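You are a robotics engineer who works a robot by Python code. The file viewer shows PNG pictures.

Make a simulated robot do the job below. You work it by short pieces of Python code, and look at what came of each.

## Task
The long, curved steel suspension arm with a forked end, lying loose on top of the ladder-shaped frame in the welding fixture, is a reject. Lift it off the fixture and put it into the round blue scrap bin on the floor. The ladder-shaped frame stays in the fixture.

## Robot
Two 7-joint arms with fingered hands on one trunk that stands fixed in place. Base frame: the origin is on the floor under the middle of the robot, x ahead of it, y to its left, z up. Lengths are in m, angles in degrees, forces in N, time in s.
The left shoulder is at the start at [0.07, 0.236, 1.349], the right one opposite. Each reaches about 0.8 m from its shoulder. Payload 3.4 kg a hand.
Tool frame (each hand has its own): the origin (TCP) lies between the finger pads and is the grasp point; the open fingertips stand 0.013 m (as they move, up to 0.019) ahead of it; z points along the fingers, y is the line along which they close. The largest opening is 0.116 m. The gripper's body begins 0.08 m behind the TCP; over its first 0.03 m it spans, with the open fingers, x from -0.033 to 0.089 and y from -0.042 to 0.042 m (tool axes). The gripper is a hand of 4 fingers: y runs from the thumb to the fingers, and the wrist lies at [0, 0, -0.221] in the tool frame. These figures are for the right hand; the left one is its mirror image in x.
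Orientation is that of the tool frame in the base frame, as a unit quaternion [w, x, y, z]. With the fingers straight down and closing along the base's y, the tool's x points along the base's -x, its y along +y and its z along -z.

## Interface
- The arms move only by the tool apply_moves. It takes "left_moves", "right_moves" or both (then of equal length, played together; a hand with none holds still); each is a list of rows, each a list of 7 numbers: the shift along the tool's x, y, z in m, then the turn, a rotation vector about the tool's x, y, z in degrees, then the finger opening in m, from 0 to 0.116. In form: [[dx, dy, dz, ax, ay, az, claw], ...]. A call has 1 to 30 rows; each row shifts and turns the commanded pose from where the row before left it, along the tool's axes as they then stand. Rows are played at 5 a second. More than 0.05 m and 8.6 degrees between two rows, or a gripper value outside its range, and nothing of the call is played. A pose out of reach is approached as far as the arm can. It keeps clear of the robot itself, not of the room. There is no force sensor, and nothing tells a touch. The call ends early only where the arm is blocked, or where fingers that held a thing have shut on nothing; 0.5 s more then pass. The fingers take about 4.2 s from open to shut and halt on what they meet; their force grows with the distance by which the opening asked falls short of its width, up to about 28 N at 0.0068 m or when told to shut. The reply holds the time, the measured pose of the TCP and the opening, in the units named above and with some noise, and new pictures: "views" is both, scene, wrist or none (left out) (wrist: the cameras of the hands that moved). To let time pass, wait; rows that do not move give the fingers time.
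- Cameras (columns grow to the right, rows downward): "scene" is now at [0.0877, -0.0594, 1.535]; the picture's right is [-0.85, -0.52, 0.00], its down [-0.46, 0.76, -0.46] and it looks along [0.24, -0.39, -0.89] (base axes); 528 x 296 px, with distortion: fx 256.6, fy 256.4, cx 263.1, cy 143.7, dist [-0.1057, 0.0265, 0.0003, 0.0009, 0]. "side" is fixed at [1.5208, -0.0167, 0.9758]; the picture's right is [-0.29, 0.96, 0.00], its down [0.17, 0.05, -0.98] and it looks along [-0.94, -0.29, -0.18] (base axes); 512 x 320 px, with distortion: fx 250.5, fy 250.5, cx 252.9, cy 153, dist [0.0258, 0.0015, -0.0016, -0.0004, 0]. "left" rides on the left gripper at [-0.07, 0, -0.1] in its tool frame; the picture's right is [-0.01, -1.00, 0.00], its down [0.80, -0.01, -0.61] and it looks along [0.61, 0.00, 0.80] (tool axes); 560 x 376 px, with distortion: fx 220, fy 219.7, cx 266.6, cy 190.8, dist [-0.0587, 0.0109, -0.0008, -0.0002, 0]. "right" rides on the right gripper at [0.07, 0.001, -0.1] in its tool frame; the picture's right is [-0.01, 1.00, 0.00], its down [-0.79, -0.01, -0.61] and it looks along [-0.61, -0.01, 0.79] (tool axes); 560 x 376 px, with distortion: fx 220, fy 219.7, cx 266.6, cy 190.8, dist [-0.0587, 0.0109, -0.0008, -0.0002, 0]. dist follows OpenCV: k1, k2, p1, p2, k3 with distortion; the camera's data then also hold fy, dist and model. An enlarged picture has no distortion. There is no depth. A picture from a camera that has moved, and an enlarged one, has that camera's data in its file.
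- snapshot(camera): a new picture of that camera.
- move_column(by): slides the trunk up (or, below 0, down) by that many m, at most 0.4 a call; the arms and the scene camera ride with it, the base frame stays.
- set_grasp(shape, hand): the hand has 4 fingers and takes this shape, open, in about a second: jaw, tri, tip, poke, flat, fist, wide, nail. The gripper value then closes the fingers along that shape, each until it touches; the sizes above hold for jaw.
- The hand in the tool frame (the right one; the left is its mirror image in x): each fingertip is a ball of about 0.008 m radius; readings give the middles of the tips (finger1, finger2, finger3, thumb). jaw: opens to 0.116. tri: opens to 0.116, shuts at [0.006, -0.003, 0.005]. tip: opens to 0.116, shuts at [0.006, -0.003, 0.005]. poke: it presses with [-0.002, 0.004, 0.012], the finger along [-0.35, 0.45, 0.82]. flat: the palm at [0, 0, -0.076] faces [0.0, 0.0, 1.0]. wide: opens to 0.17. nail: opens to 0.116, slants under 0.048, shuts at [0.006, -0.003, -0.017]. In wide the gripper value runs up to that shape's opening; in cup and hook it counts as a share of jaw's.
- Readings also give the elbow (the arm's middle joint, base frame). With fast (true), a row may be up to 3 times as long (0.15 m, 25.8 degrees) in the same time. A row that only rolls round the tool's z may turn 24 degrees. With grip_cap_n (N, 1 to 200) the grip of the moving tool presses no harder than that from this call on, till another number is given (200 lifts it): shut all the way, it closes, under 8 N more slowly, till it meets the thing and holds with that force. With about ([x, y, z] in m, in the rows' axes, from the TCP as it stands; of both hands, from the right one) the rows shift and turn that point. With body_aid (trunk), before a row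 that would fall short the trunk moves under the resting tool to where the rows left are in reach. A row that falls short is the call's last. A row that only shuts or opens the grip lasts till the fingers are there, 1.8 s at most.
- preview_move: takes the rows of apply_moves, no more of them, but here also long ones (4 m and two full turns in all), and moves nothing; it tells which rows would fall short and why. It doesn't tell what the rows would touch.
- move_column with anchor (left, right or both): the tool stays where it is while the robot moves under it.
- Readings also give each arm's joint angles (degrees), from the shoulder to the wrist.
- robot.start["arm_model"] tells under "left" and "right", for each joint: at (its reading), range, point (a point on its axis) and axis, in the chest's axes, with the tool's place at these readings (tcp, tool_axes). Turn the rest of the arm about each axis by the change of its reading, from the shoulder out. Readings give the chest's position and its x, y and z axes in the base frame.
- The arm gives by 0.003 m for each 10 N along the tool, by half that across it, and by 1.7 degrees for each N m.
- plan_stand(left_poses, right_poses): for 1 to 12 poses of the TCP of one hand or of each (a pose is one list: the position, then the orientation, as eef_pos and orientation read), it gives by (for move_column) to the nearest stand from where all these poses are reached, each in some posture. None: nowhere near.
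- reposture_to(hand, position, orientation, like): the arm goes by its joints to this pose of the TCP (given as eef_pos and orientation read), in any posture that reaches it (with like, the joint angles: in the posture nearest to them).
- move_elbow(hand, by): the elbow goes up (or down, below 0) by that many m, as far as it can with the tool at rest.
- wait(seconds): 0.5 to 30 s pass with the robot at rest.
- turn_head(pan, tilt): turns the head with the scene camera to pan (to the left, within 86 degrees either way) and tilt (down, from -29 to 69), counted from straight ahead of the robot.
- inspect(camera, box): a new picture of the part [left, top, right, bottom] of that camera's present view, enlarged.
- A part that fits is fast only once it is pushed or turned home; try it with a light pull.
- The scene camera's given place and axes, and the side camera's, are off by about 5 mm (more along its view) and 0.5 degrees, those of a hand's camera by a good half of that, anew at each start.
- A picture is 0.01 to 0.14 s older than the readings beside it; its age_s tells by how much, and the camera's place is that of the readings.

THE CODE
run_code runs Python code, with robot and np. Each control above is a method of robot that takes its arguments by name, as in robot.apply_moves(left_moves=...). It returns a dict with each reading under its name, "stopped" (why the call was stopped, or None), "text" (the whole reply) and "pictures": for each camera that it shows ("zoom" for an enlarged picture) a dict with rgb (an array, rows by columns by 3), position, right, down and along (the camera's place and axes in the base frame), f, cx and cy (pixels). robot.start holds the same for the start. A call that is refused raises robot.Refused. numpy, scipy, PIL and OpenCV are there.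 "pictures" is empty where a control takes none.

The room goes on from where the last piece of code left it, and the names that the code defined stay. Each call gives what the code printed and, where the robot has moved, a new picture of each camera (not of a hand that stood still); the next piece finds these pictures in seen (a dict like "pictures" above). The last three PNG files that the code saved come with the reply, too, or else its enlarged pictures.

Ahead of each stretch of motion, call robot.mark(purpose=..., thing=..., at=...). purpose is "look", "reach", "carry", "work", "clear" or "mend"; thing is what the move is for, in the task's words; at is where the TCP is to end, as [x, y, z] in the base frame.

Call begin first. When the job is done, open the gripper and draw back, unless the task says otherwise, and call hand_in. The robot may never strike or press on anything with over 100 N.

Request:
begin()

```text
The code runs in /workdir/runs/start0.
t: 0.0
left_eef_pos: [0.4055, -0.0704, 1.296]
left_orientation: [-0.001, -0.001, 1.0, 0.0]
left_width: 0.116
left_shape: jaw
left_fingertips: [[-0.0186, 0.0653, 0.0042], [0.019, 0.0657, 0.004], [0.0197, -0.066, 0.0052], [-0.0189, -0.0661, 0.0052]]
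left_joint angles: [126.9, 1.7, -101.5, 79.1, -52.0, 88.4, -16.9]
left_elbow: [0.2927, 0.2159, 1.5082]
right_eef_pos: [0.0793, -0.591, 1.2381]
right_orientation: [-0.001, -0.001, 1.0, 0.001]
right_width: 0.1161
right_shape: jaw
right_fingertips: [[0.0187, 0.066, 0.0051], [-0.0188, 0.0656, 0.0047], [-0.0185, -0.0664, 0.0047], [0.0195, -0.0659, 0.0059]]
right_joint angles: [115.8, 22.7, 72.1, 111.9, 65.5, 87.6, -47.9]
right_elbow: [0.2808, -0.3626, 1.4624]
trunk travel left (down, up): [-0.855, 0.085]
chest position: [0.0038, -0.0034, 1.3483]
chest axes: [[1.0, 0.0004, -0.0021], [-0.0004, 1.0, 0.0018], [0.0021, -0.0018, 1.0]]
head pan, tilt: [-58.7, 62.7]
at 0 s; pictures: scene, right, left, side
```

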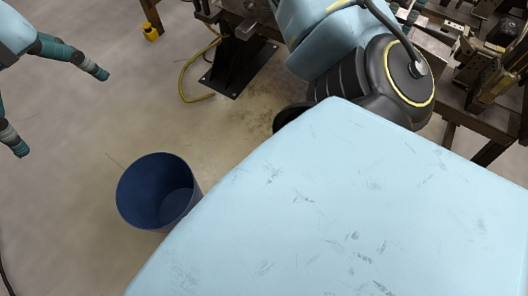

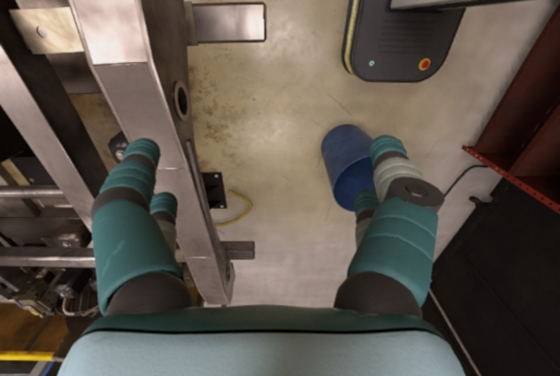

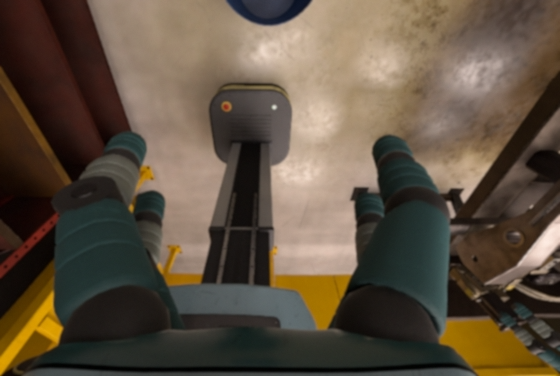

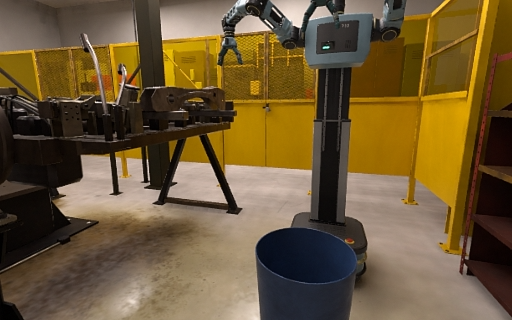

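```python
from PIL import Image
import cv2
print(robot.start.keys())
for k,v in robot.start['pictures'].items():
    print(k,{a:(b if a!='rgb' else b.shape) for a,b in v.items()})
print(robot.start['arm_model'])
r=robot.inspect(camera='side',box=[100,60,260,160])
Image.fromarray(r['pictures']['zoom']['rgb']).save('a.png')
print({a:(b if a!='rgb' else b.shape) for a,b in r['pictures']['zoom'].items()})
Image.fromarray(robot.start['pictures']['right']['rgb']).resize((1120,752),Image.LANCZOS).save('b.png')
Image.fromarray(robot.start['pictures']['scene']['rgb']).resize((1056,592),Image.LANCZOS).save('c.png')
```

```text
dict_keys(['stopped', 'text', 't', 'left_eef_pos', 'left_orientation', 'left_width', 'left_shape', 'left_fingertips', 'left_joint angles', 'left_elbow', 'right_eef_pos', 'right_orientation', 'right_width', 'right_shape', 'right_fingertips', 'right_joint angles', 'right_elbow', 'trunk travel left (down, up)', 'chest position', 'chest axes', 'head pan, tilt', 'pictures', 'arm_model'])
scene {'position': array([ 0.0877, -0.0594,  1.535 ]), 'right': array([-0.854 , -0.5202,  0.0009]), 'down': array([-0.4631,  0.7595, -0.4568]), 'along': array([ 0.237 , -0.3905, -0.8896]), 'f': 256.6, 'cx': 263.1, 'cy': 143.7, 'fy': 256.4, 'dist': array([-0.1057,  0.0265,  0.0003,  0.0009,  0.    ]), 'model': 'radial', 'age_s': 0.047, 'rgb': (296, 528, 3)}
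right {'position': array([ 0.0098, -0.591 ,  1.3391]), 'right': array([0.0096, 1.    , 0.0011]), 'down': array([ 0.7962, -0.0082,  0.605 ]), 'along': array([ 0.605 , -0.005 , -0.7962]), 'f': 220.0, 'cx': 266.6, 'cy': 190.8, 'fy': 219.7, 'dist': array([-0.0587,  0.0109, -0.0008, -0.0002,  0.    ]), 'model': 'radial', 'age_s': 0.028, 'rgb': (376, 560, 3)}
left {'position': array([ 0.4765, -0.0711,  1.3965]), 'right': array([ 0.0106, -0.9999, -0.0013]), 'down': array([-0.7934, -0.0091,  0.6086]), 'along': array([-0.6086, -0.0054, -0.7935]), 'f': 220.0, 'cx': 266.6, 'cy': 190.8, 'fy': 219.7, 'dist': array([-0.0587,  0.0109, -0.0008, -0.0002,  0.    ]), 'model': 'radial', 'age_s': 0.046, 'rgb': (376, 560, 3)}
side {'position': array([ 1.5208, -0.0167,  0.9758]), 'right': array([-0.2908,  0.9568,  0.    ]), 'down': array([ 0.1694,  0.0515, -0.9842]), 'along': array([-0.9417, -0.2862, -0.177 ]), 'f': 250.5, 'cx': 252.9, 'cy': 153.0, 'fy': 250.5, 'dist': array([ 0.0258,  0.0015, -0.0016, -0.0004,  0.    ]), 'model': 'radial', 'age_s': 0.097, 'rgb': (320, 512, 3)}
{'left': {'at': [126.9, 1.66, -101.5, 79.08, -51.96, 88.42, -16.88], 'range': [[-66.0, 170.0], [-23.0, 147.0], [-147.0, 147.0], [2.0, 144.0], [-164.0, 164.0], [-115.0, 115.0], [-172.0, 172.0]], 'point': [[0.0672, 0.1716, -0.0001], [0.0672, 0.2385, -0.0002], [0.1326, 0.241, 0.0492], [0.2895, 0.2187, 0.1604], [0.3395, 0.132, 0.1758], [0.3996, -0.0654, 0.1709], [0.3998, -0.0656, 0.1159]], 'axis': [[0.0, -1.0, 0.0018], [-0.6022, 0.0014, 0.7984], [-0.798, -0.0301, -0.6019], [0.5855, 0.1978, -0.7862], [-0.2913, 0.9563, 0.0237], [0.9566, 0.2914, 0.002], [-0.003, 0.0031, 1.0]], 'slides': [False, False, False, False, False, False, False], 'tcp': [0.4003, -0.0661, -0.0505], 'tool_axes': [[-1.0, -0.001, -0.003], [-0.001, 1.0, -0.0031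], [0.003, -0.0031, -1.0]]}, 'right': {'at': [115.81, 22.73, 72.1, 111.93, 65.47, 87.61, -47.91], 'range': [[-66.0, 170.0], [-23.0, 147.0], [-147.0, 147.0], [2.0, 144.0], [-164.0, 164.0], [-115.0, 115.0], [-172.0, 172.0]], 'point': [[0.0672, -0.1667, 0.0005], [0.0672, -0.2336, 0.0007], [0.1352, -0.2653, 0.0338], [0.2807, -0.3643, 0.1145], [0.2258, -0.449, 0.1224], [0.0728, -0.5873, 0.1137], [0.073, -0.5874, 0.0587]], 'axis': [[0.0, -1.0, 0.0018], [0.4373, -0.0016, -0.8993], [0.8295, -0.3857, 0.404], [0.3093, -0.2851, -0.9072], [-0.7412, -0.6699, -0.0422], [0.6704, -0.742, 0.0041], [0.0032, -0.0027, -1.0]], 'slides': [False, False, False, False, False, False, False], 'tcp': [0.0735, -0.5879, -0.1077], 'tool_axes': [[-1.0, -0.0001, -0.0032], [-0.0001, 1.0, -0.0027], [0.0032, -0.0027, -1.0]]}}
{'position': array([ 1.5208, -0.0167,  0.9758]), 'right': array([-0.2908,  0.9568,  0.    ]), 'down': array([ 0.1694,  0.0515, -0.9842]), 'along': array([-0.9417, -0.2862, -0.177 ]), 'f': 804.7, 'cx': 487.7, 'cy': 297.1, 'age_s': 0.097, 'rgb': (320, 512, 3)}
at 0 s; pictures: a.png, b.png, c.png
```

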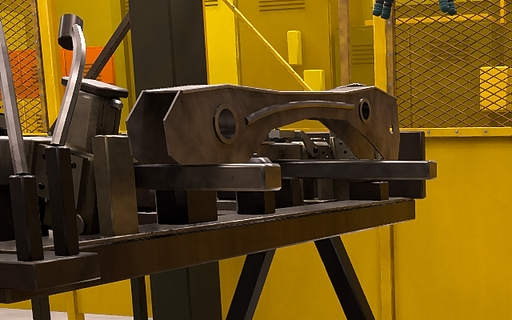

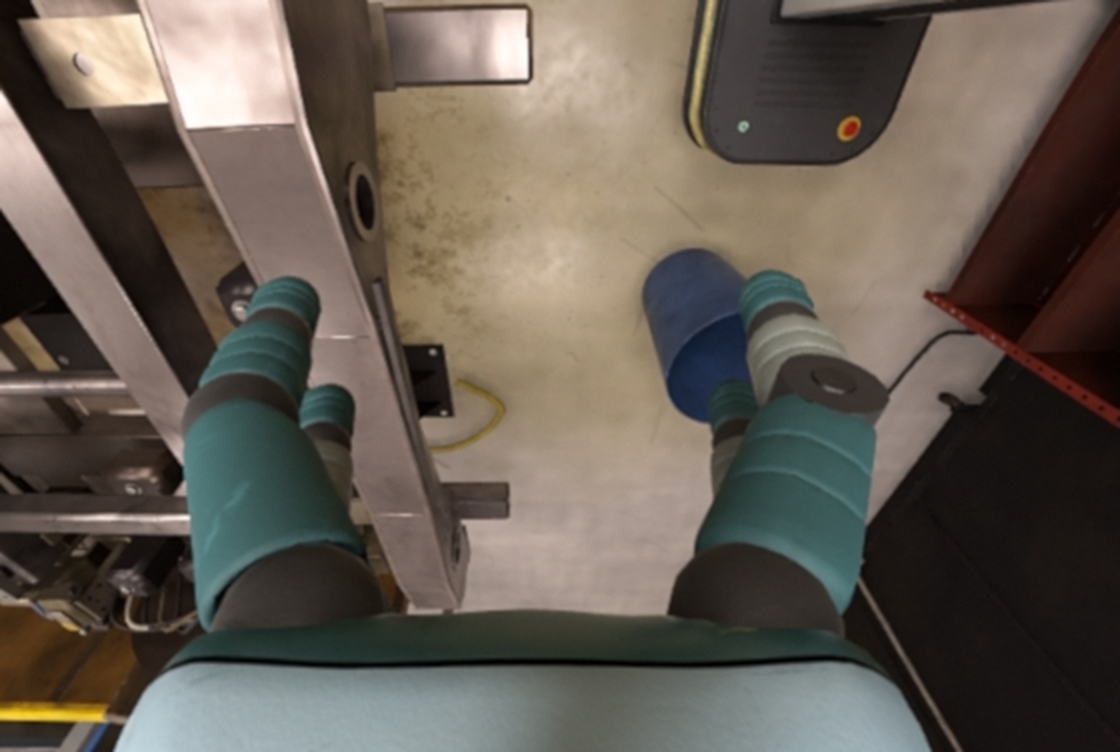

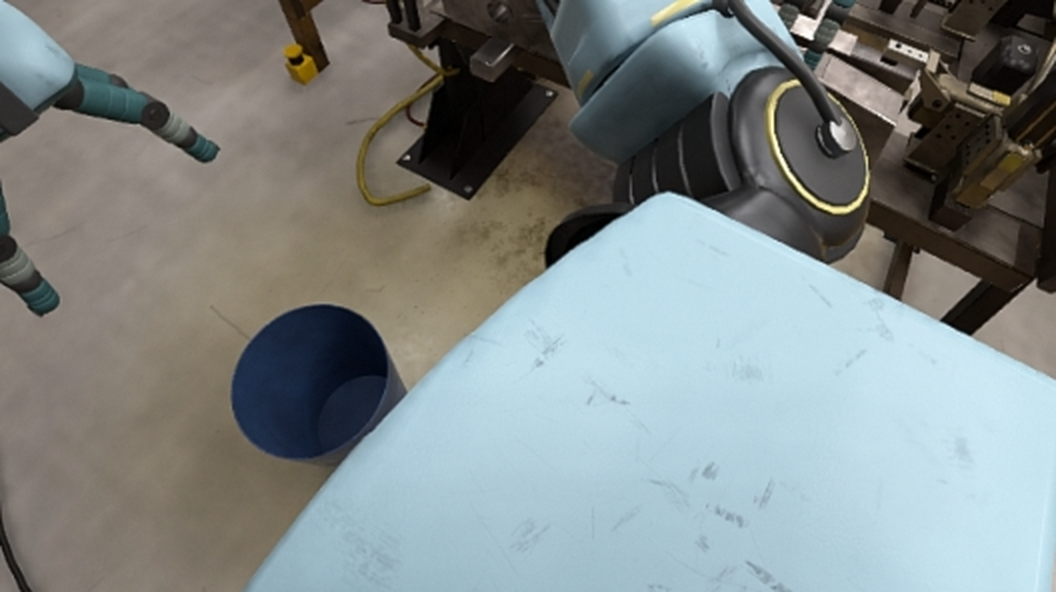

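```python
def ray(p,u,v):
    f=p['f'];fy=p.get('fy',f)
    if 'dist' in p and p['dist'] is not None:
        K=np.array([[f,0,p['cx']],[0,fy,p['cy']],[0,0,1.]])
        x,y=cv2.undistortPointsIter(np.array([[[u,v]]],float),K,np.array(p['dist'],float),None,None,(3,100,1e-9))[0,0]
    else:
        x=(u-p['cx'])/f;y=(v-p['cy'])/fy
    d=np.array(p['right'])*x+np.array(p['down'])*y+np.array(p['along'])
    return np.array(p['position']),d/np.linalg.norm(d)
def proj(p,P):
    P=np.atleast_2d(P)-p['position']
    c=np.stack([P@p['right'],P@p['down'],P@p['along']],1)
    f=p['f'];fy=p.get('fy',f)
    K=np.array([[f,0,p['cx']],[0,fy,p['cy']],[0,0,1.]])
    d=np.array(p['dist'],float) if 'dist' in p else np.zeros(5)
    return cv2.projectPoints(c,np.zeros(3),np.zeros(3),K,d)[0][:,0]
def tri(*obs):
    A=np.zeros((3,3));b=np.zeros(3);R=[]
    for p,u,v in obs:
        o,d=ray(p,u,v);M=np.eye(3)-np.outer(d,d);A+=M;b+=M@o;R.append((o,M))
    P=np.linalg.solve(A,b)
    return P.round(4),[round(float(np.linalg.norm(M@(P-o))),4) for o,M in R]
def onplane(p,u,v,ax,val):
    o,d=ray(p,u,v);return (o+d*(val-o[ax])/d[ax]).round(4)
def zoom(cam,box,name,s=2):
    r=robot.inspect(camera=cam,box=box);p=r['pictures']['zoom']
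    im=Image.fromarray(p['rgb']);im.resize((im.width*s,im.height*s),Image.LANCZOS).save(name);return p
S0=robot.start['pictures']
zs1=zoom('side',[130,70,242,140],'a.png')
zr1=zoom('right',[0,0,280,188],'b.png')
zr2=zoom('right',[100,170,310,311],'c.png')
```

```text
at 0 s; pictures: a.png, b.png, c.png
```

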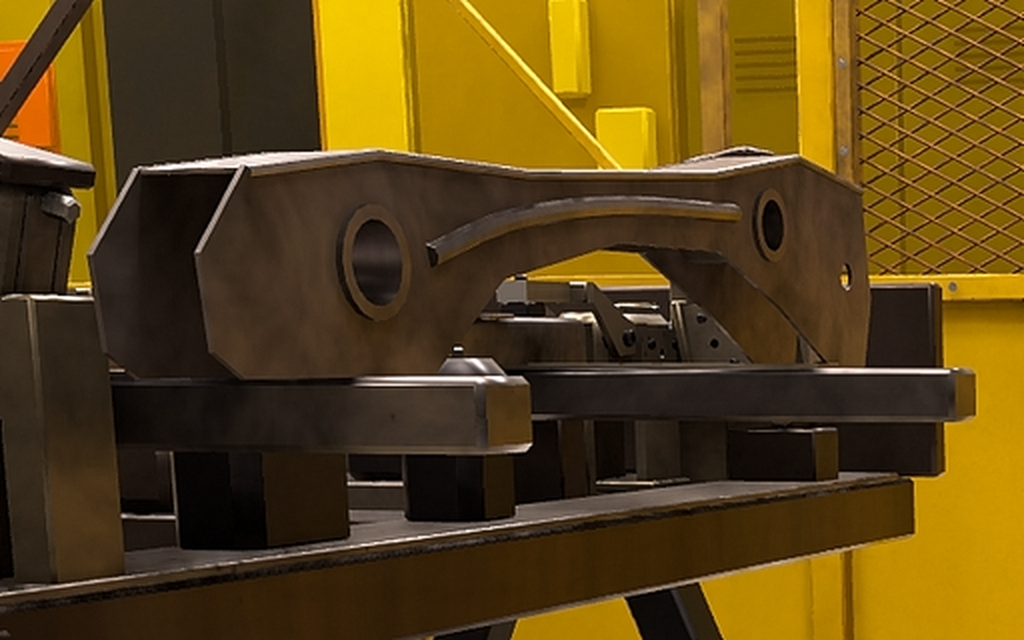

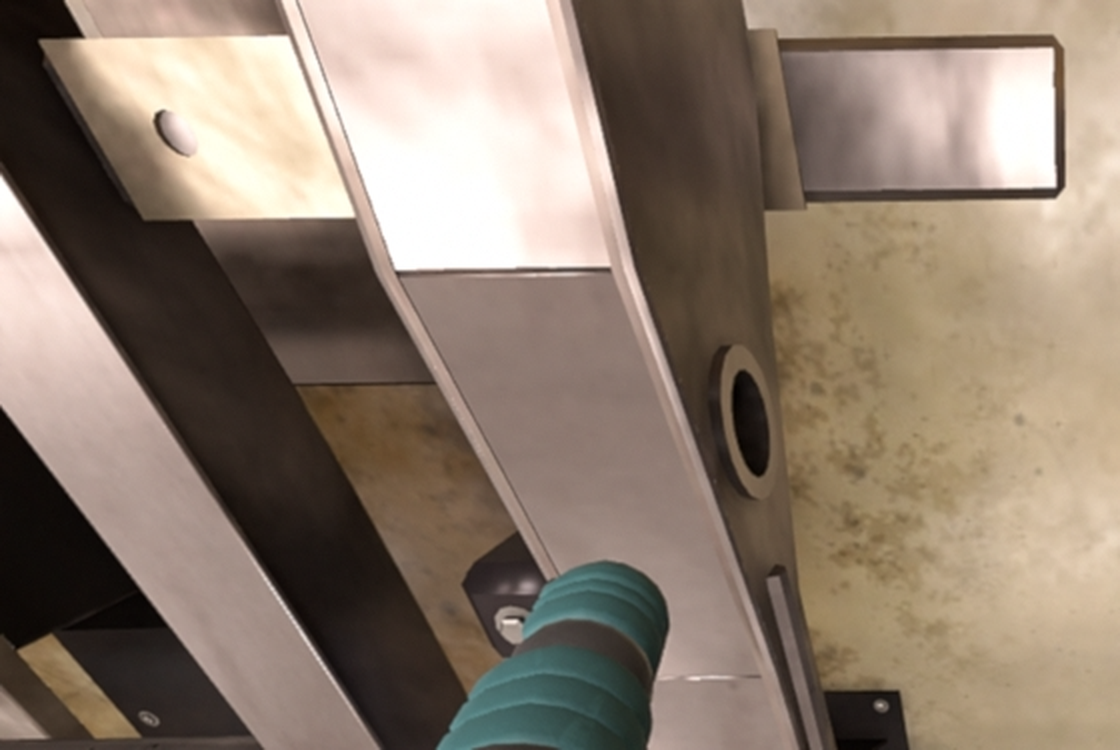

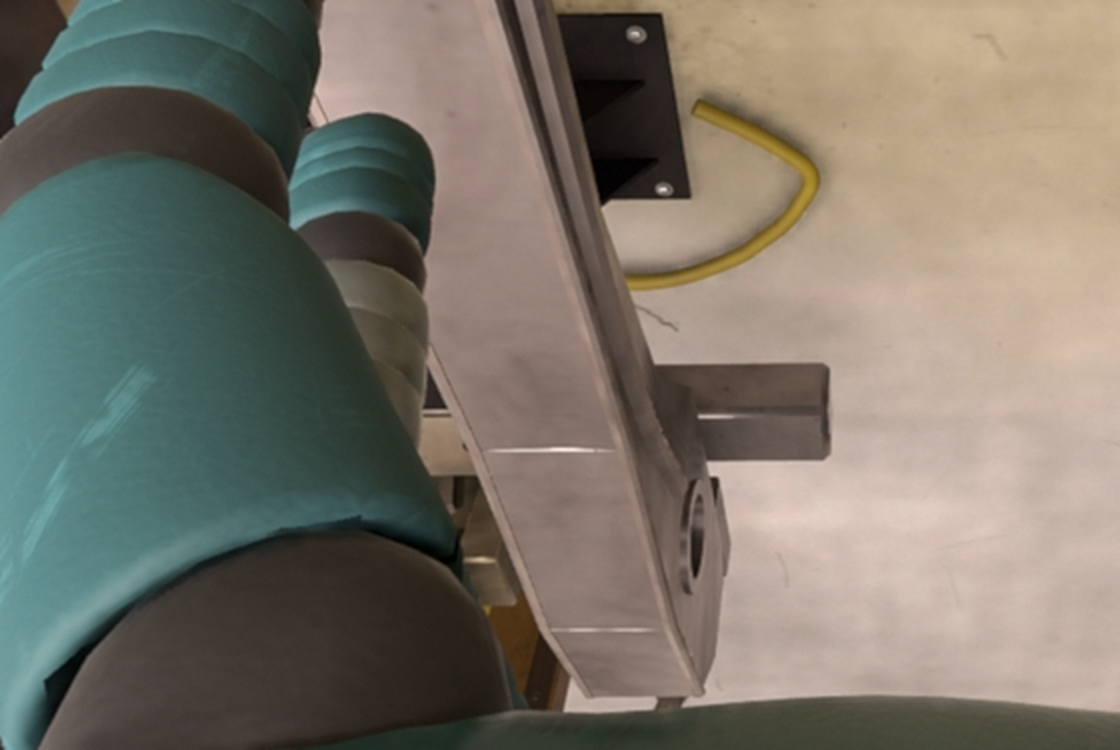

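```python
def h(p,u,v): return (p,u/2-.25,v/2-.25)
print('bush far',tri(h(zs1,771,225),h(zr1,748,422)))
print('bush near',tri(h(zs1,378,263),h(zr2,697,535)))
print('ridge far',tri(h(zs1,800,157),h(zr1,630,270)))
print('ridge near',tri(h(zs1,383,151),h(zr2,668,632)))
print('dip near',tri(h(zs1,527,172),h(zr2,622,451)))
print('dip far',tri(h(zs1,715,173),h(zr1,774,677)))
print('fork top',tri(h(zs1,247,168),h(zr2,702,693)))
print('rung near end',tri(h(zs1,482,380),h(zr2,826,459)))
print('rung far end',tri(h(zs1,950,370),h(zr1,1058,192)))
zs2=zoom('side',[240,210,380,320],'a.png')
zc1=zoom('scene',[90,135,270,245],'b.png')
zc2=zoom('scene',[370,0,528,120],'c.png')
```

```text
bush far (array([ 0.0827, -0.6983,  1.0545]), [0.0004, 0.0004])
bush near (array([ 0.5309, -0.6959,  1.0146]), [0.0005, 0.0005])
ridge far (array([ 0.0334, -0.6997,  1.1027]), [0.0007, 0.0007])
ridge near (array([ 0.5185, -0.6994,  1.0702]), [0.0014, 0.0014])
dip near (array([ 0.3838, -0.7007,  1.0686]), [0.0004, 0.0004])
dip far (array([ 0.1637, -0.6988,  1.0833]), [0.0008, 0.0008])
fork top (array([ 0.6212, -0.6986,  1.0526]), [0.0013, 0.0013])
rung near end (array([ 0.545 , -0.6326,  0.9591]), [0.0003, 0.0003])
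rung far end (array([ 0.0242, -0.5943,  0.9588]), [0.0004, 0.0004])
at 0 s; pictures: a.png, b.png, c.png
```

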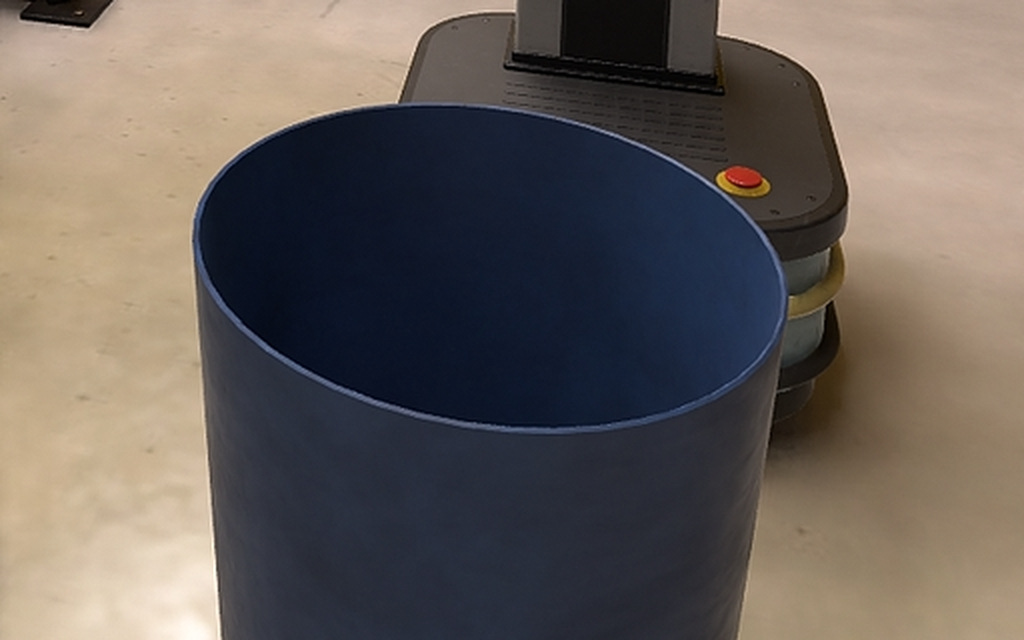

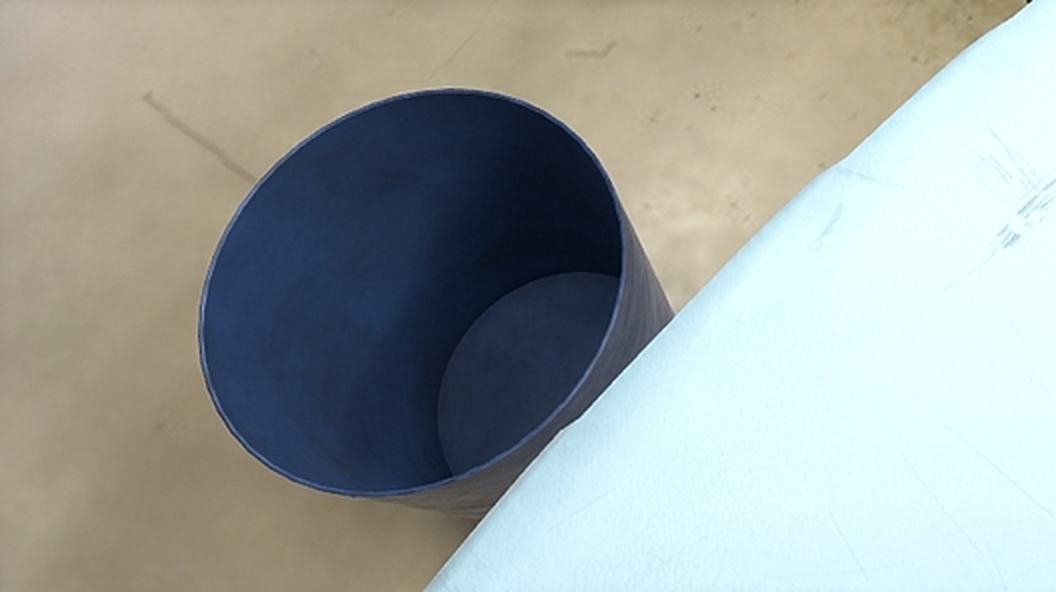

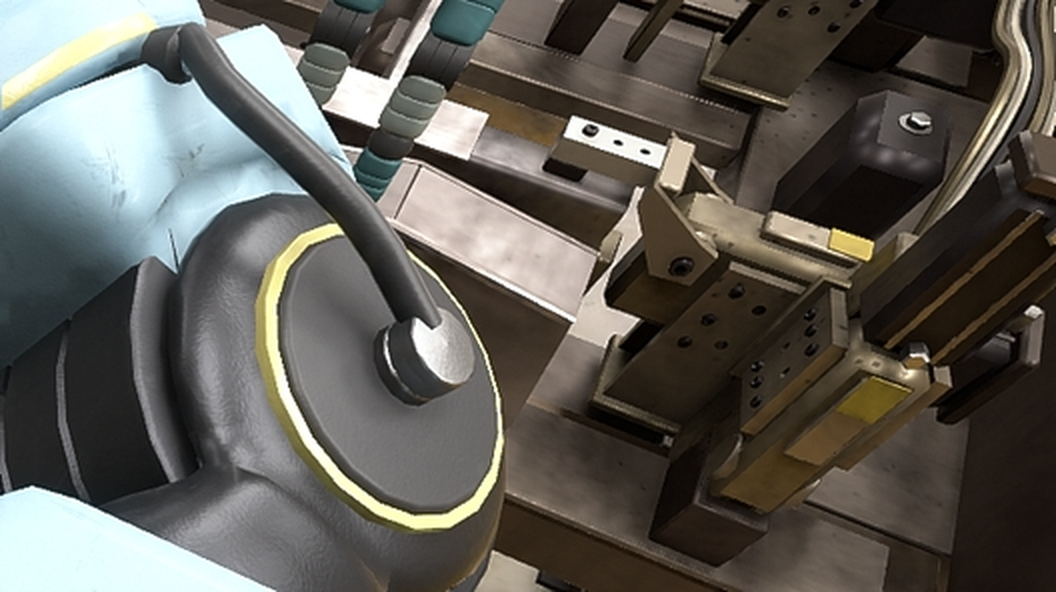

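```python
from scipy.optimize import least_squares
rs=[(193,235),(215,178),(300,123),(430,102),(560,116),(680,164),(760,228),(788,295),(760,360),(680,414),(550,433),(420,416),(300,373),(225,312)]
rc=[(199,335),(215,255),(270,168),(350,112),(450,87),(540,108),(600,165),(625,250),(610,335),(560,410),(470,474),(370,497),(280,475),(220,410)]
def res(x):
    o=[]
    for p,L in((zs2,rs),(zc1,rc)):
        for u,v in L:
            P=onplane(*h(p,u,v),2,x[2]) if False else None
            oo,d=ray(*h(p,u,v));P=oo+d*(x[2]-oo[2])/d[2]
            o.append(np.hypot(P[0]-x[0],P[1]-x[1])-x[3])
    return o
s=least_squares(res,[.7,-.07,.5,.17]);print('bin',s.x,np.abs(s.fun).max())
for u,v in [(437,410),(460,340),(520,287),(590,272),(450,470)]:
    P=onplane(*h(zc1,u,v),2,0.01);print(P,np.hypot(*(P[:2]-s.x[:2])))
print('outline')
for u,v in [(247,168),(197,255),(210,352),(243,379),(430,378),(500,283),(610,247),(720,252),(828,364),(862,366),(871,290),(862,190),(800,157),(715,173),(527,172),(383,151),(432,255),(580,205),(740,212),(847,276)]:
    print((u,v),onplane(*h(zs1,u,v),1,-0.699))
print('width')
print(onplane(*h(zr1,378,270),2,1.1027),onplane(*h(zr1,632,270),2,1.1027))
print(onplane(*h(zr2,474,451),2,1.0686),onplane(*h(zr2,624,451),2,1.0686))
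print(onplane(*h(zr2,541,631),2,1.0702),onplane(*h(zr2,670,631),2,1.0702))
print(onplane(*h(zr2,583,697),2,1.0526),onplane(*h(zr2,703,695),2,1.0526))
print('far end',tri(h(zc2,575,320),h(zs1,862,190)))
print(onplane(*h(zc2,575,320),1,-0.699),onplane(*h(zc2,598,252),1,-0.762),onplane(*h(zc2,415,162),1,-0.762))
zs3=zoom('side',[185,80,241,135],'a.png')
zs4=zoom('side',[130,80,190,130],'b.png')
zs5=zoom('side',[0,20,256,180],'c.png')
```

```text
bin [ 0.66485778 -0.08733526  0.46586169  0.17745433] 0.006836737120521269
[ 0.7813 -0.0013  0.01  ] 0.14477864810260385
[ 0.8137 -0.0769  0.01  ] 0.14920757608374285
[ 0.7954 -0.1634  0.01  ] 0.15108644828353873
[ 0.7352 -0.222   0.01  ] 0.15192965075127055
[0.7232 0.0415 0.01  ] 0.14142962832120193
outline
(247, 168) [ 0.6217 -0.699   1.0537]
(197, 255) [ 0.6593 -0.699   1.0143]
(210, 352) [ 0.6552 -0.699   0.9727]
(243, 379) [ 0.6341 -0.699   0.9607]
(430, 378) [ 0.4879 -0.699   0.9592]
(500, 283) [ 0.4182 -0.699   1.0083]
(610, 247) [ 0.2989 -0.699   1.0318]
(720, 252) [ 0.1583 -0.699   1.0342]
(828, 364) [-0.0055 -0.699   0.9624]
(862, 366) [-0.0663 -0.699   0.9605]
(871, 290) [-0.0859 -0.699   1.0158]
(862, 190) [-0.0727 -0.699   1.087 ]
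(800, 157) [ 0.0334 -0.699   1.1024]
(715, 173) [ 0.162 -0.699  1.083]
(527, 172) [ 0.3861 -0.699   1.0682]
(383, 151) [ 0.5177 -0.699   1.0691]
(432, 255) [ 0.4804 -0.699   1.0207]
(580, 205) [ 0.3311 -0.699   1.0538]
(740, 212) [ 0.128  -0.699   1.0607]
(847, 276) [-0.0423 -0.699   1.0247]
width
[ 0.0331 -0.7635  1.1027] [ 0.0337 -0.6999  1.1027]
[ 0.3837 -0.7596  1.0686] [ 0.3844 -0.7002  1.0686]
[ 0.5196 -0.7598  1.0702] [ 0.5203 -0.6994  1.0702]
[ 0.622  -0.762   1.0526] [ 0.6205 -0.6974  1.0526]
far end (array([-0.0711, -0.6981,  1.0867]), [0.0002, 0.0002])
[-0.0714 -0.699   1.0858] [-0.0713 -0.762   1.0848] [ 0.0406 -0.762   1.0986]
at 0 s; pictures: a.png, b.png, c.png
```

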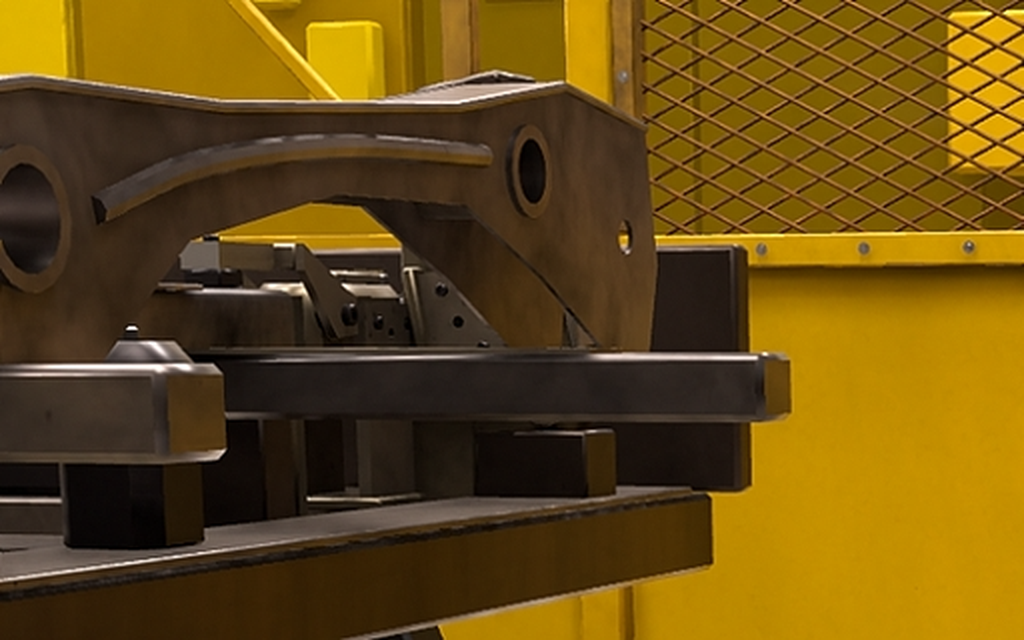

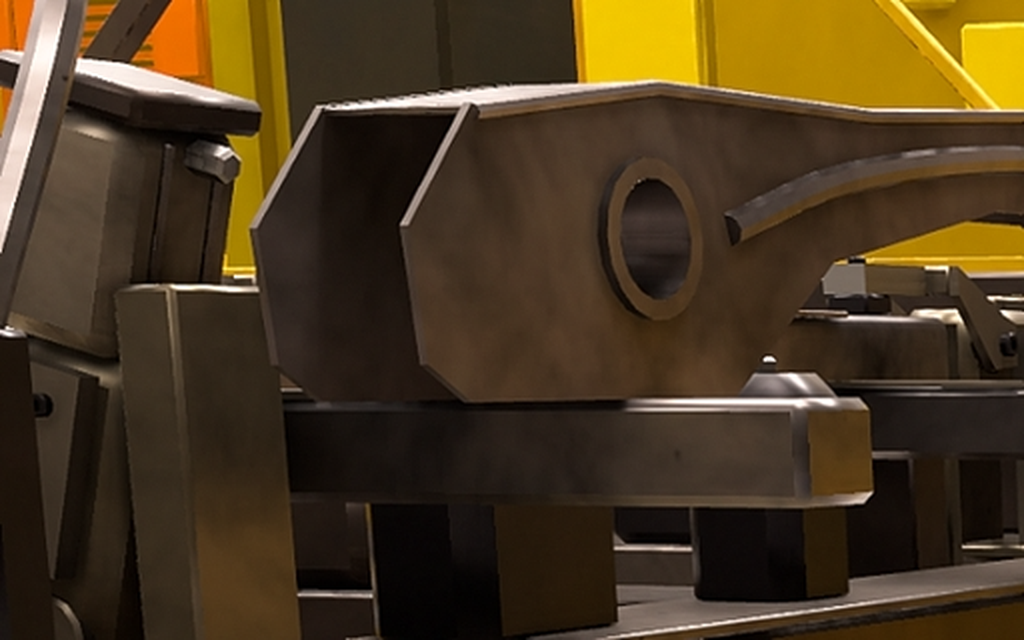

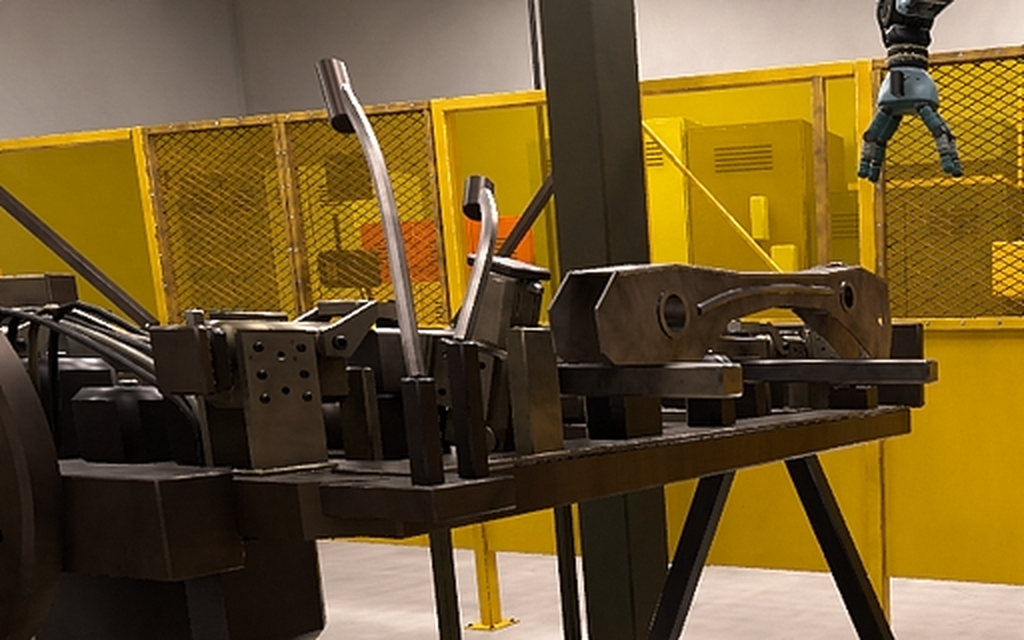

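```python
zs6=zoom('side',[195,15,275,70],'a.png')
zs7=zoom('side',[200,0,440,150],'b.png')
zl=zoom('left',[400,130,560,376],'c.png')
poly=np.array([(0.6217,1.0537),(0.6593,1.0143),(0.6552,0.9727),(0.6341,0.9607),(0.4879,0.9592),(0.4182,1.0083),(0.2989,1.0318),(0.1583,1.0342),(-0.0055,0.9624),(-0.0663,0.9605),(-0.0859,1.0158),(-0.0727,1.087),(0.0334,1.1024),(0.162,1.083),(0.3861,1.0682),(0.5177,1.0691)])
m=cv2.moments((poly*1000).astype(np.float32));print(m['m00'],m['m10']/m['m00'],m['m01']/m['m00'])
```

```text
59827.66475746129 270.17696388482574 1031.6226776985682
at 0 s; pictures: a.png, b.png, c.png
```

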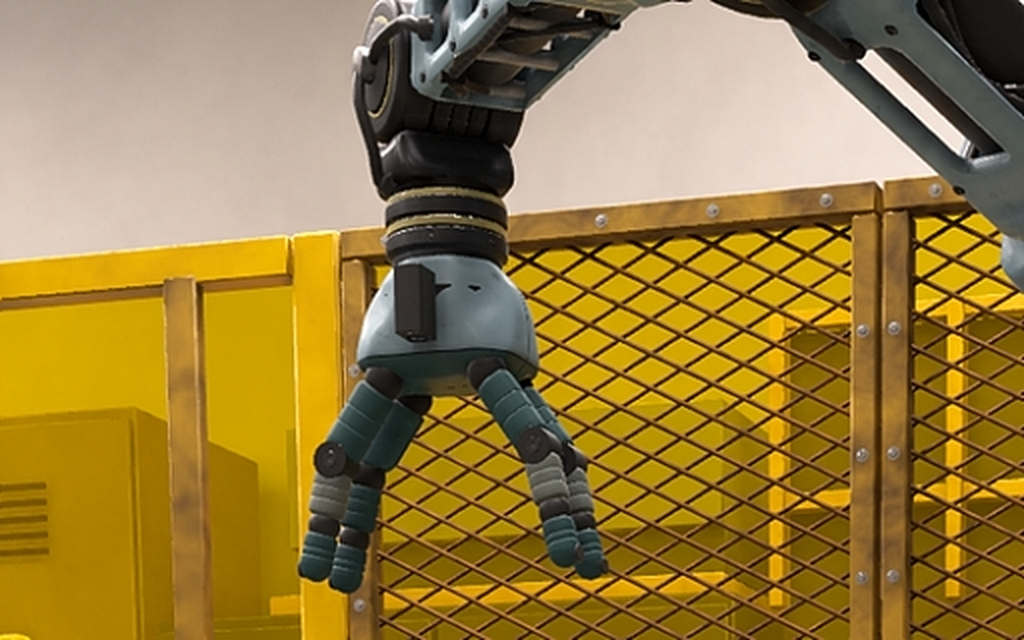

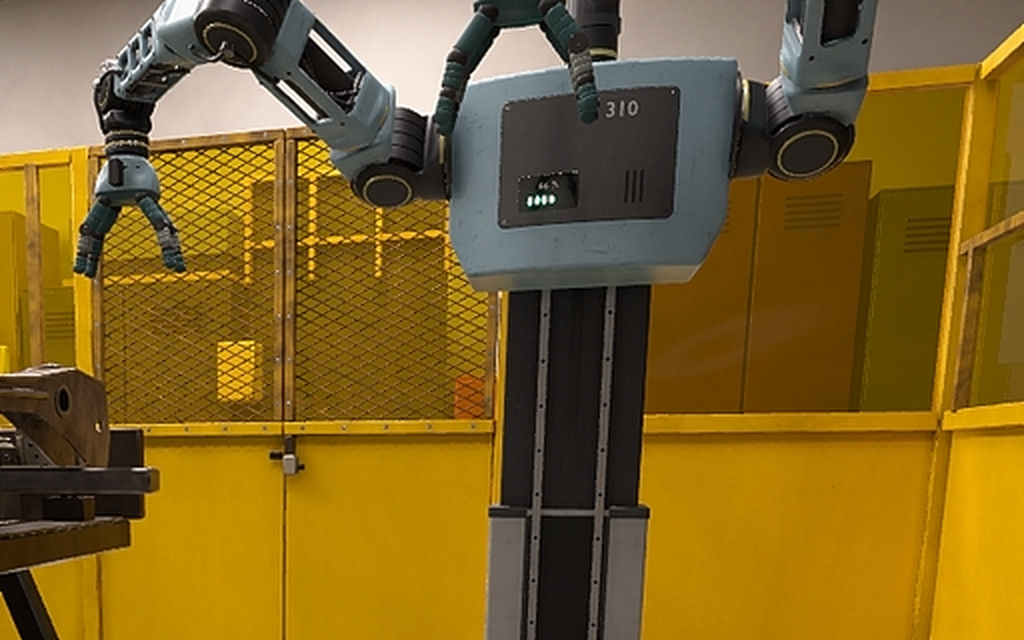

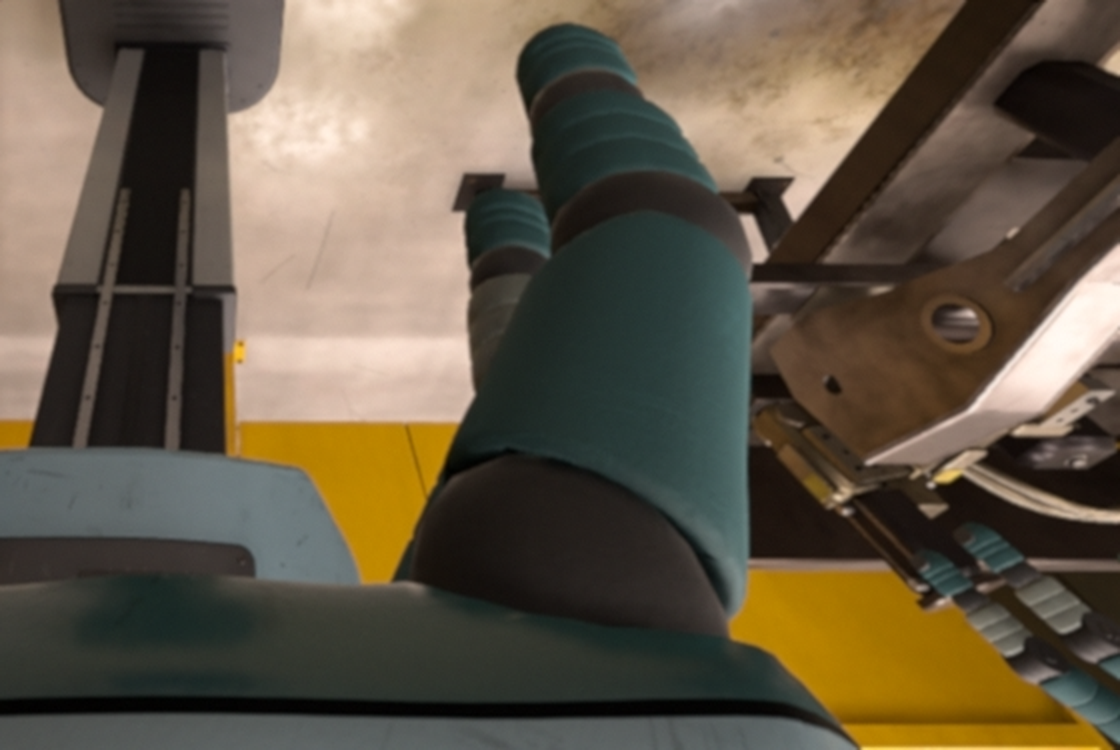

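```python
from scipy.spatial.transform import Rotation as Ro, Slerp
def Rq(q): return Ro.from_quat([q[1],q[2],q[3],q[0]])
def qR(R): q=R.as_quat();return [q[3],q[0],q[1],q[2]]
def pose(r,hd='right'): return np.array(r[hd+'_eef_pos'],float),Rq(r[hd+'_orientation'])
DOWN=Ro.from_euler('y',180,degrees=True)
def ori(pitch,yaw=0,roll=0):  # pitch>0: fingers point forward
    return Ro.from_euler('z',yaw,degrees=True)*Ro.from_euler('x',roll,degrees=True)*Ro.from_euler('y',-pitch,degrees=True)*DOWN
def torows(p,R,seq):
    rows=[]
    for P,Q,w in seq:
        rows.append([float(a) for a in (*R.inv().apply(np.array(P)-p),*(R.inv()*Q).as_rotvec(degrees=True),w)]);p,R=np.array(P),Q
    return rows
p0,R0=pose(robot.start)
for phi in (10,13,15,18,20):
    G=np.array([0.287,-0.730,1.046]);Q=ori(-phi)
    r=robot.preview_move(right_moves=torows(p0,R0,[(G-Q.apply([0,0,.1]),Q,.1),(G,Q,.1)]))
    print(phi,r['text'])
am=robot.start['arm_model']['right']
def fk(q,am=am):
    pts=[np.array(a) for a in am['point']]+[np.array(am['tcp'])];ax=[np.array(a) for a in am['axis']]
    for i in range(7):
        R=Ro.from_rotvec(ax[i]/np.linalg.norm(ax[i])*np.radians(q[i]-am['at'][i]))
        for j in range(i+1,8): pts[j]=pts[i]+R.apply(pts[j]-pts[i])
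        for j in range(i+1,7): ax[j]=R.apply(ax[j])
    return pts
for e in (2,10,20,30,40,50,60):
    q=list(am['at']);q[3]=e;P=fk(q);print(e,np.linalg.norm(P[5]-P[1]).round(4))
print('shelf',onplane(S0['side'],462,273,2,0),'fence',onplane(S0['side'],452,250,2,0),onplane(S0['side'],410,203,2,0))
print('handle bases',onplane(*h(zs5,428,484),2,0.885),onplane(*h(zs5,473,477),2,0.885))
for el in (36,40,44):
    Q=ori(90-el,14);P=np.array([.665+.07*np.cos(.244),-.087+.07*np.sin(.244),.36])
    print(el,robot.plan_stand(right_poses=[[*map(float,P),*map(float,qR(Q))]])['text'])
```

```text
10 every row is in reach
right fingertips at the last pose, as now bent (base frame): [[0.266, -0.665, 1.046], [0.303, -0.665, 1.039], [0.303, -0.797, 1.04], [0.266, -0.797, 1.046]]
13 every row is in reach
right fingertips at the last pose, as now bent (base frame): [[0.266, -0.665, 1.047], [0.303, -0.665, 1.038], [0.303, -0.797, 1.039], [0.265, -0.797, 1.047]]
15 every row is in reach
right fingertips at the last pose, as now bent (base frame): [[0.266, -0.665, 1.047], [0.302, -0.665, 1.038], [0.302, -0.797, 1.038], [0.265, -0.797, 1.048]]
18 right hand would fall short: row 1 (row 1: the arm is stretched; short by 0.01 m and 1.0 degrees; another posture of the arm reaches the last pose; with body_aid the robot looks for a place from which the rows are in reach)
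right fingertips at the last pose, as now bent (base frame): [[0.266, -0.665, 1.049], [0.302, -0.665, 1.037], [0.302, -0.797, 1.037], [0.265, -0.797, 1.049]]
20 right hand would fall short: row 1, 2 (row 1: the arm is stretched; short by 0.017 m and 1.0 degrees; another posture of the arm reaches the last pose; with body_aid the robot looks for a place from which the rows are in reach)
right fingertips at the last pose, as now bent (base frame): [[0.266, -0.665, 1.049], [0.302, -0.665, 1.036], [0.301, -0.797, 1.037], [0.266, -0.797, 1.049]]
2 0.5779
10 0.5798
20 0.5782
30 0.5723
40 0.5619
50 0.5474
60 0.5286
shelf [-0.1566  0.7763  0.    ] fence [-0.4297  0.832   0.    ] [-1.3339  0.8177 -0.    ]
handle bases [ 0.9768 -0.5942  0.885 ] [ 0.9366 -0.5951  0.885 ]
36 by: -0.8
40 by: -0.8
44 by: -0.8
at 0 s; pictures: scene, side
```

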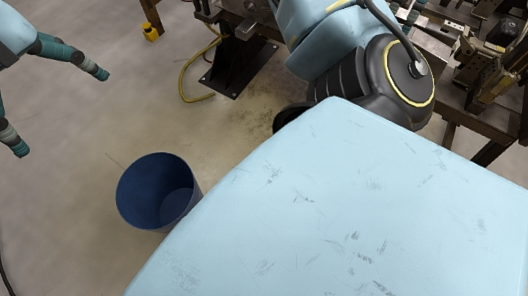

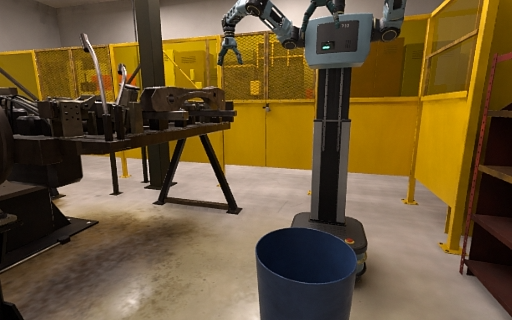

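```python
from scipy.interpolate import CubicSpline, PchipInterpolator
def ease(n): 
    t=np.arange(1,n+1)/n;return t*t*(3-2*t)
def line(p,R,P,Q,w0,w1,n,via=None):
    sl=Slerp([0,1],Ro.concatenate([R,Q]));P=np.array(P,float);out=[]
    for t in ease(n):
        x=p+(P-p)*t if via is None else (1-t)**2*p+2*t*(1-t)*np.array(via)+t*t*P
        out.append((x,sl(min(t,1.)),w0+(w1-w0)*t))
    return out
PRE=np.array([0.287,-0.730,1.125]);QG=ori(-15)
rows=torows(p0,R0,line(p0,R0,PRE,QG,.116,.098,11,via=[0.27,-0.725,1.235]))
print(robot.preview_move(right_moves=rows)['text'])
robot.mark(purpose='reach',thing='suspension arm',at=[0.287,-0.730,1.046])
r=robot.apply_moves(right_moves=rows);print(r['text'])
```

```text
every row is in reach
right fingertips at the last pose, as now bent (base frame): [[0.265, -0.665, 1.126], [0.302, -0.665, 1.117], [0.302, -0.797, 1.117], [0.265, -0.797, 1.127]]
t: 3.6
left_eef_pos: [0.4054, -0.0704, 1.296]
left_orientation: [-0.001, -0.001, 1.0, 0.001]
left_width: 0.116
left_shape: jaw
left_fingertips: [[-0.0186, 0.0653, 0.0042], [0.019, 0.0657, 0.004], [0.0197, -0.066, 0.0052], [-0.0189, -0.0661, 0.0052]]
left_joint angles: [127.0, 1.8, -101.5, 79.3, -51.9, 88.5, -16.8]
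left_elbow: [0.2919, 0.2164, 1.5084]
right_eef_pos: [0.2861, -0.7323, 1.126]
right_orientation: [-0.131, 0.003, 0.991, -0.001]
right_width: 0.0989
right_shape: jaw
right_fingertips: [[0.0182, 0.0572, 0.005], [-0.0197, 0.0558, 0.0054], [-0.0188, -0.0572, 0.0052], [0.0188, -0.0561, 0.0052]]
right_joint angles: [92.1, 40.1, 94.4, 40.5, 69.9, 89.9, 10.3]
right_elbow: [0.261, -0.4349, 1.3501]
right joints allow a turn about the tool's z of: [160.0, -190.0]
trunk travel left (down, up): [-0.855, 0.085]
chest position: [0.0029, -0.0026, 1.3487]
chest axes: [[1.0, 0.0, -0.0026], [0.0, 1.0, 0.0021], [0.0026, -0.0021, 1.0]]
head pan, tilt: [-58.7, 62.7]
at 4 s; pictures: scene, right, side
```

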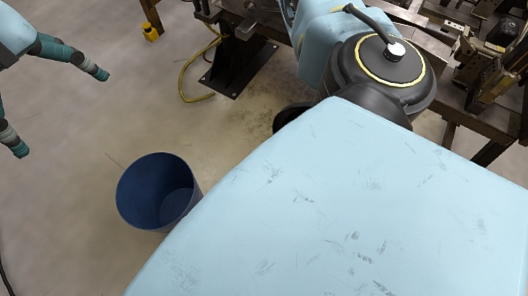

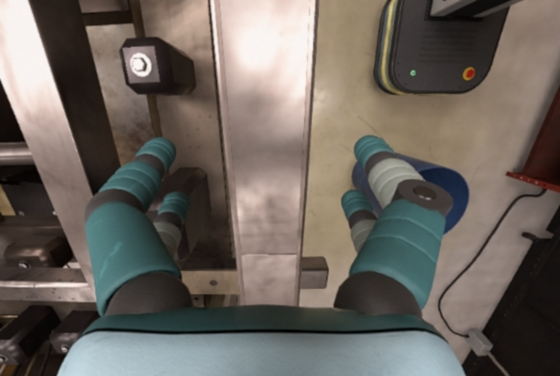

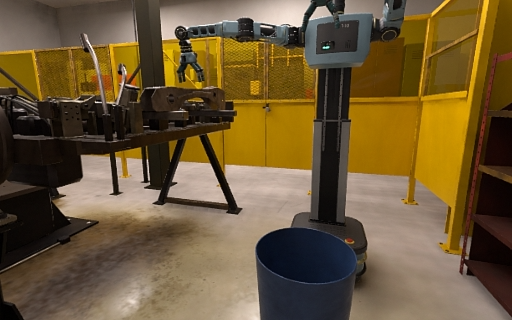

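```python
r1=r
z1=zoom('right',[130,0,410,188],'a.png')
z2=zoom('side',[140,55,240,130],'b.png')
def over(p,pts,name,s=2,closed=None):
    im=np.array(Image.fromarray(p['rgb']).resize((p['rgb'].shape[1]*s,p['rgb'].shape[0]*s),Image.LANCZOS))
    for u,v in proj(p,np.array(pts,float)):
        if abs(u)<5000 and abs(v)<5000: cv2.circle(im,(int(round((u+.5)*s-.5)),int(round((v+.5)*s-.5))),3,(0,255,0),-1)
    Image.fromarray(im).save(name)
beam=np.array([[x,y,z] for y in(-0.699,-0.761) for x,z in poly])
p,R=pose(r)
tips=p+R.apply(r['right_fingertips'])
over(z1,[[x,y,np.interp(x,[.162,.386],[1.083,1.068])] for x in(.22,.26,.3,.34) for y in(-.699,-.761)]+list(tips),'a.png')
over(z2,list(beam[:16])+list(tips),'b.png')
```

```text
at 4 s; pictures: a.png, b.png
```

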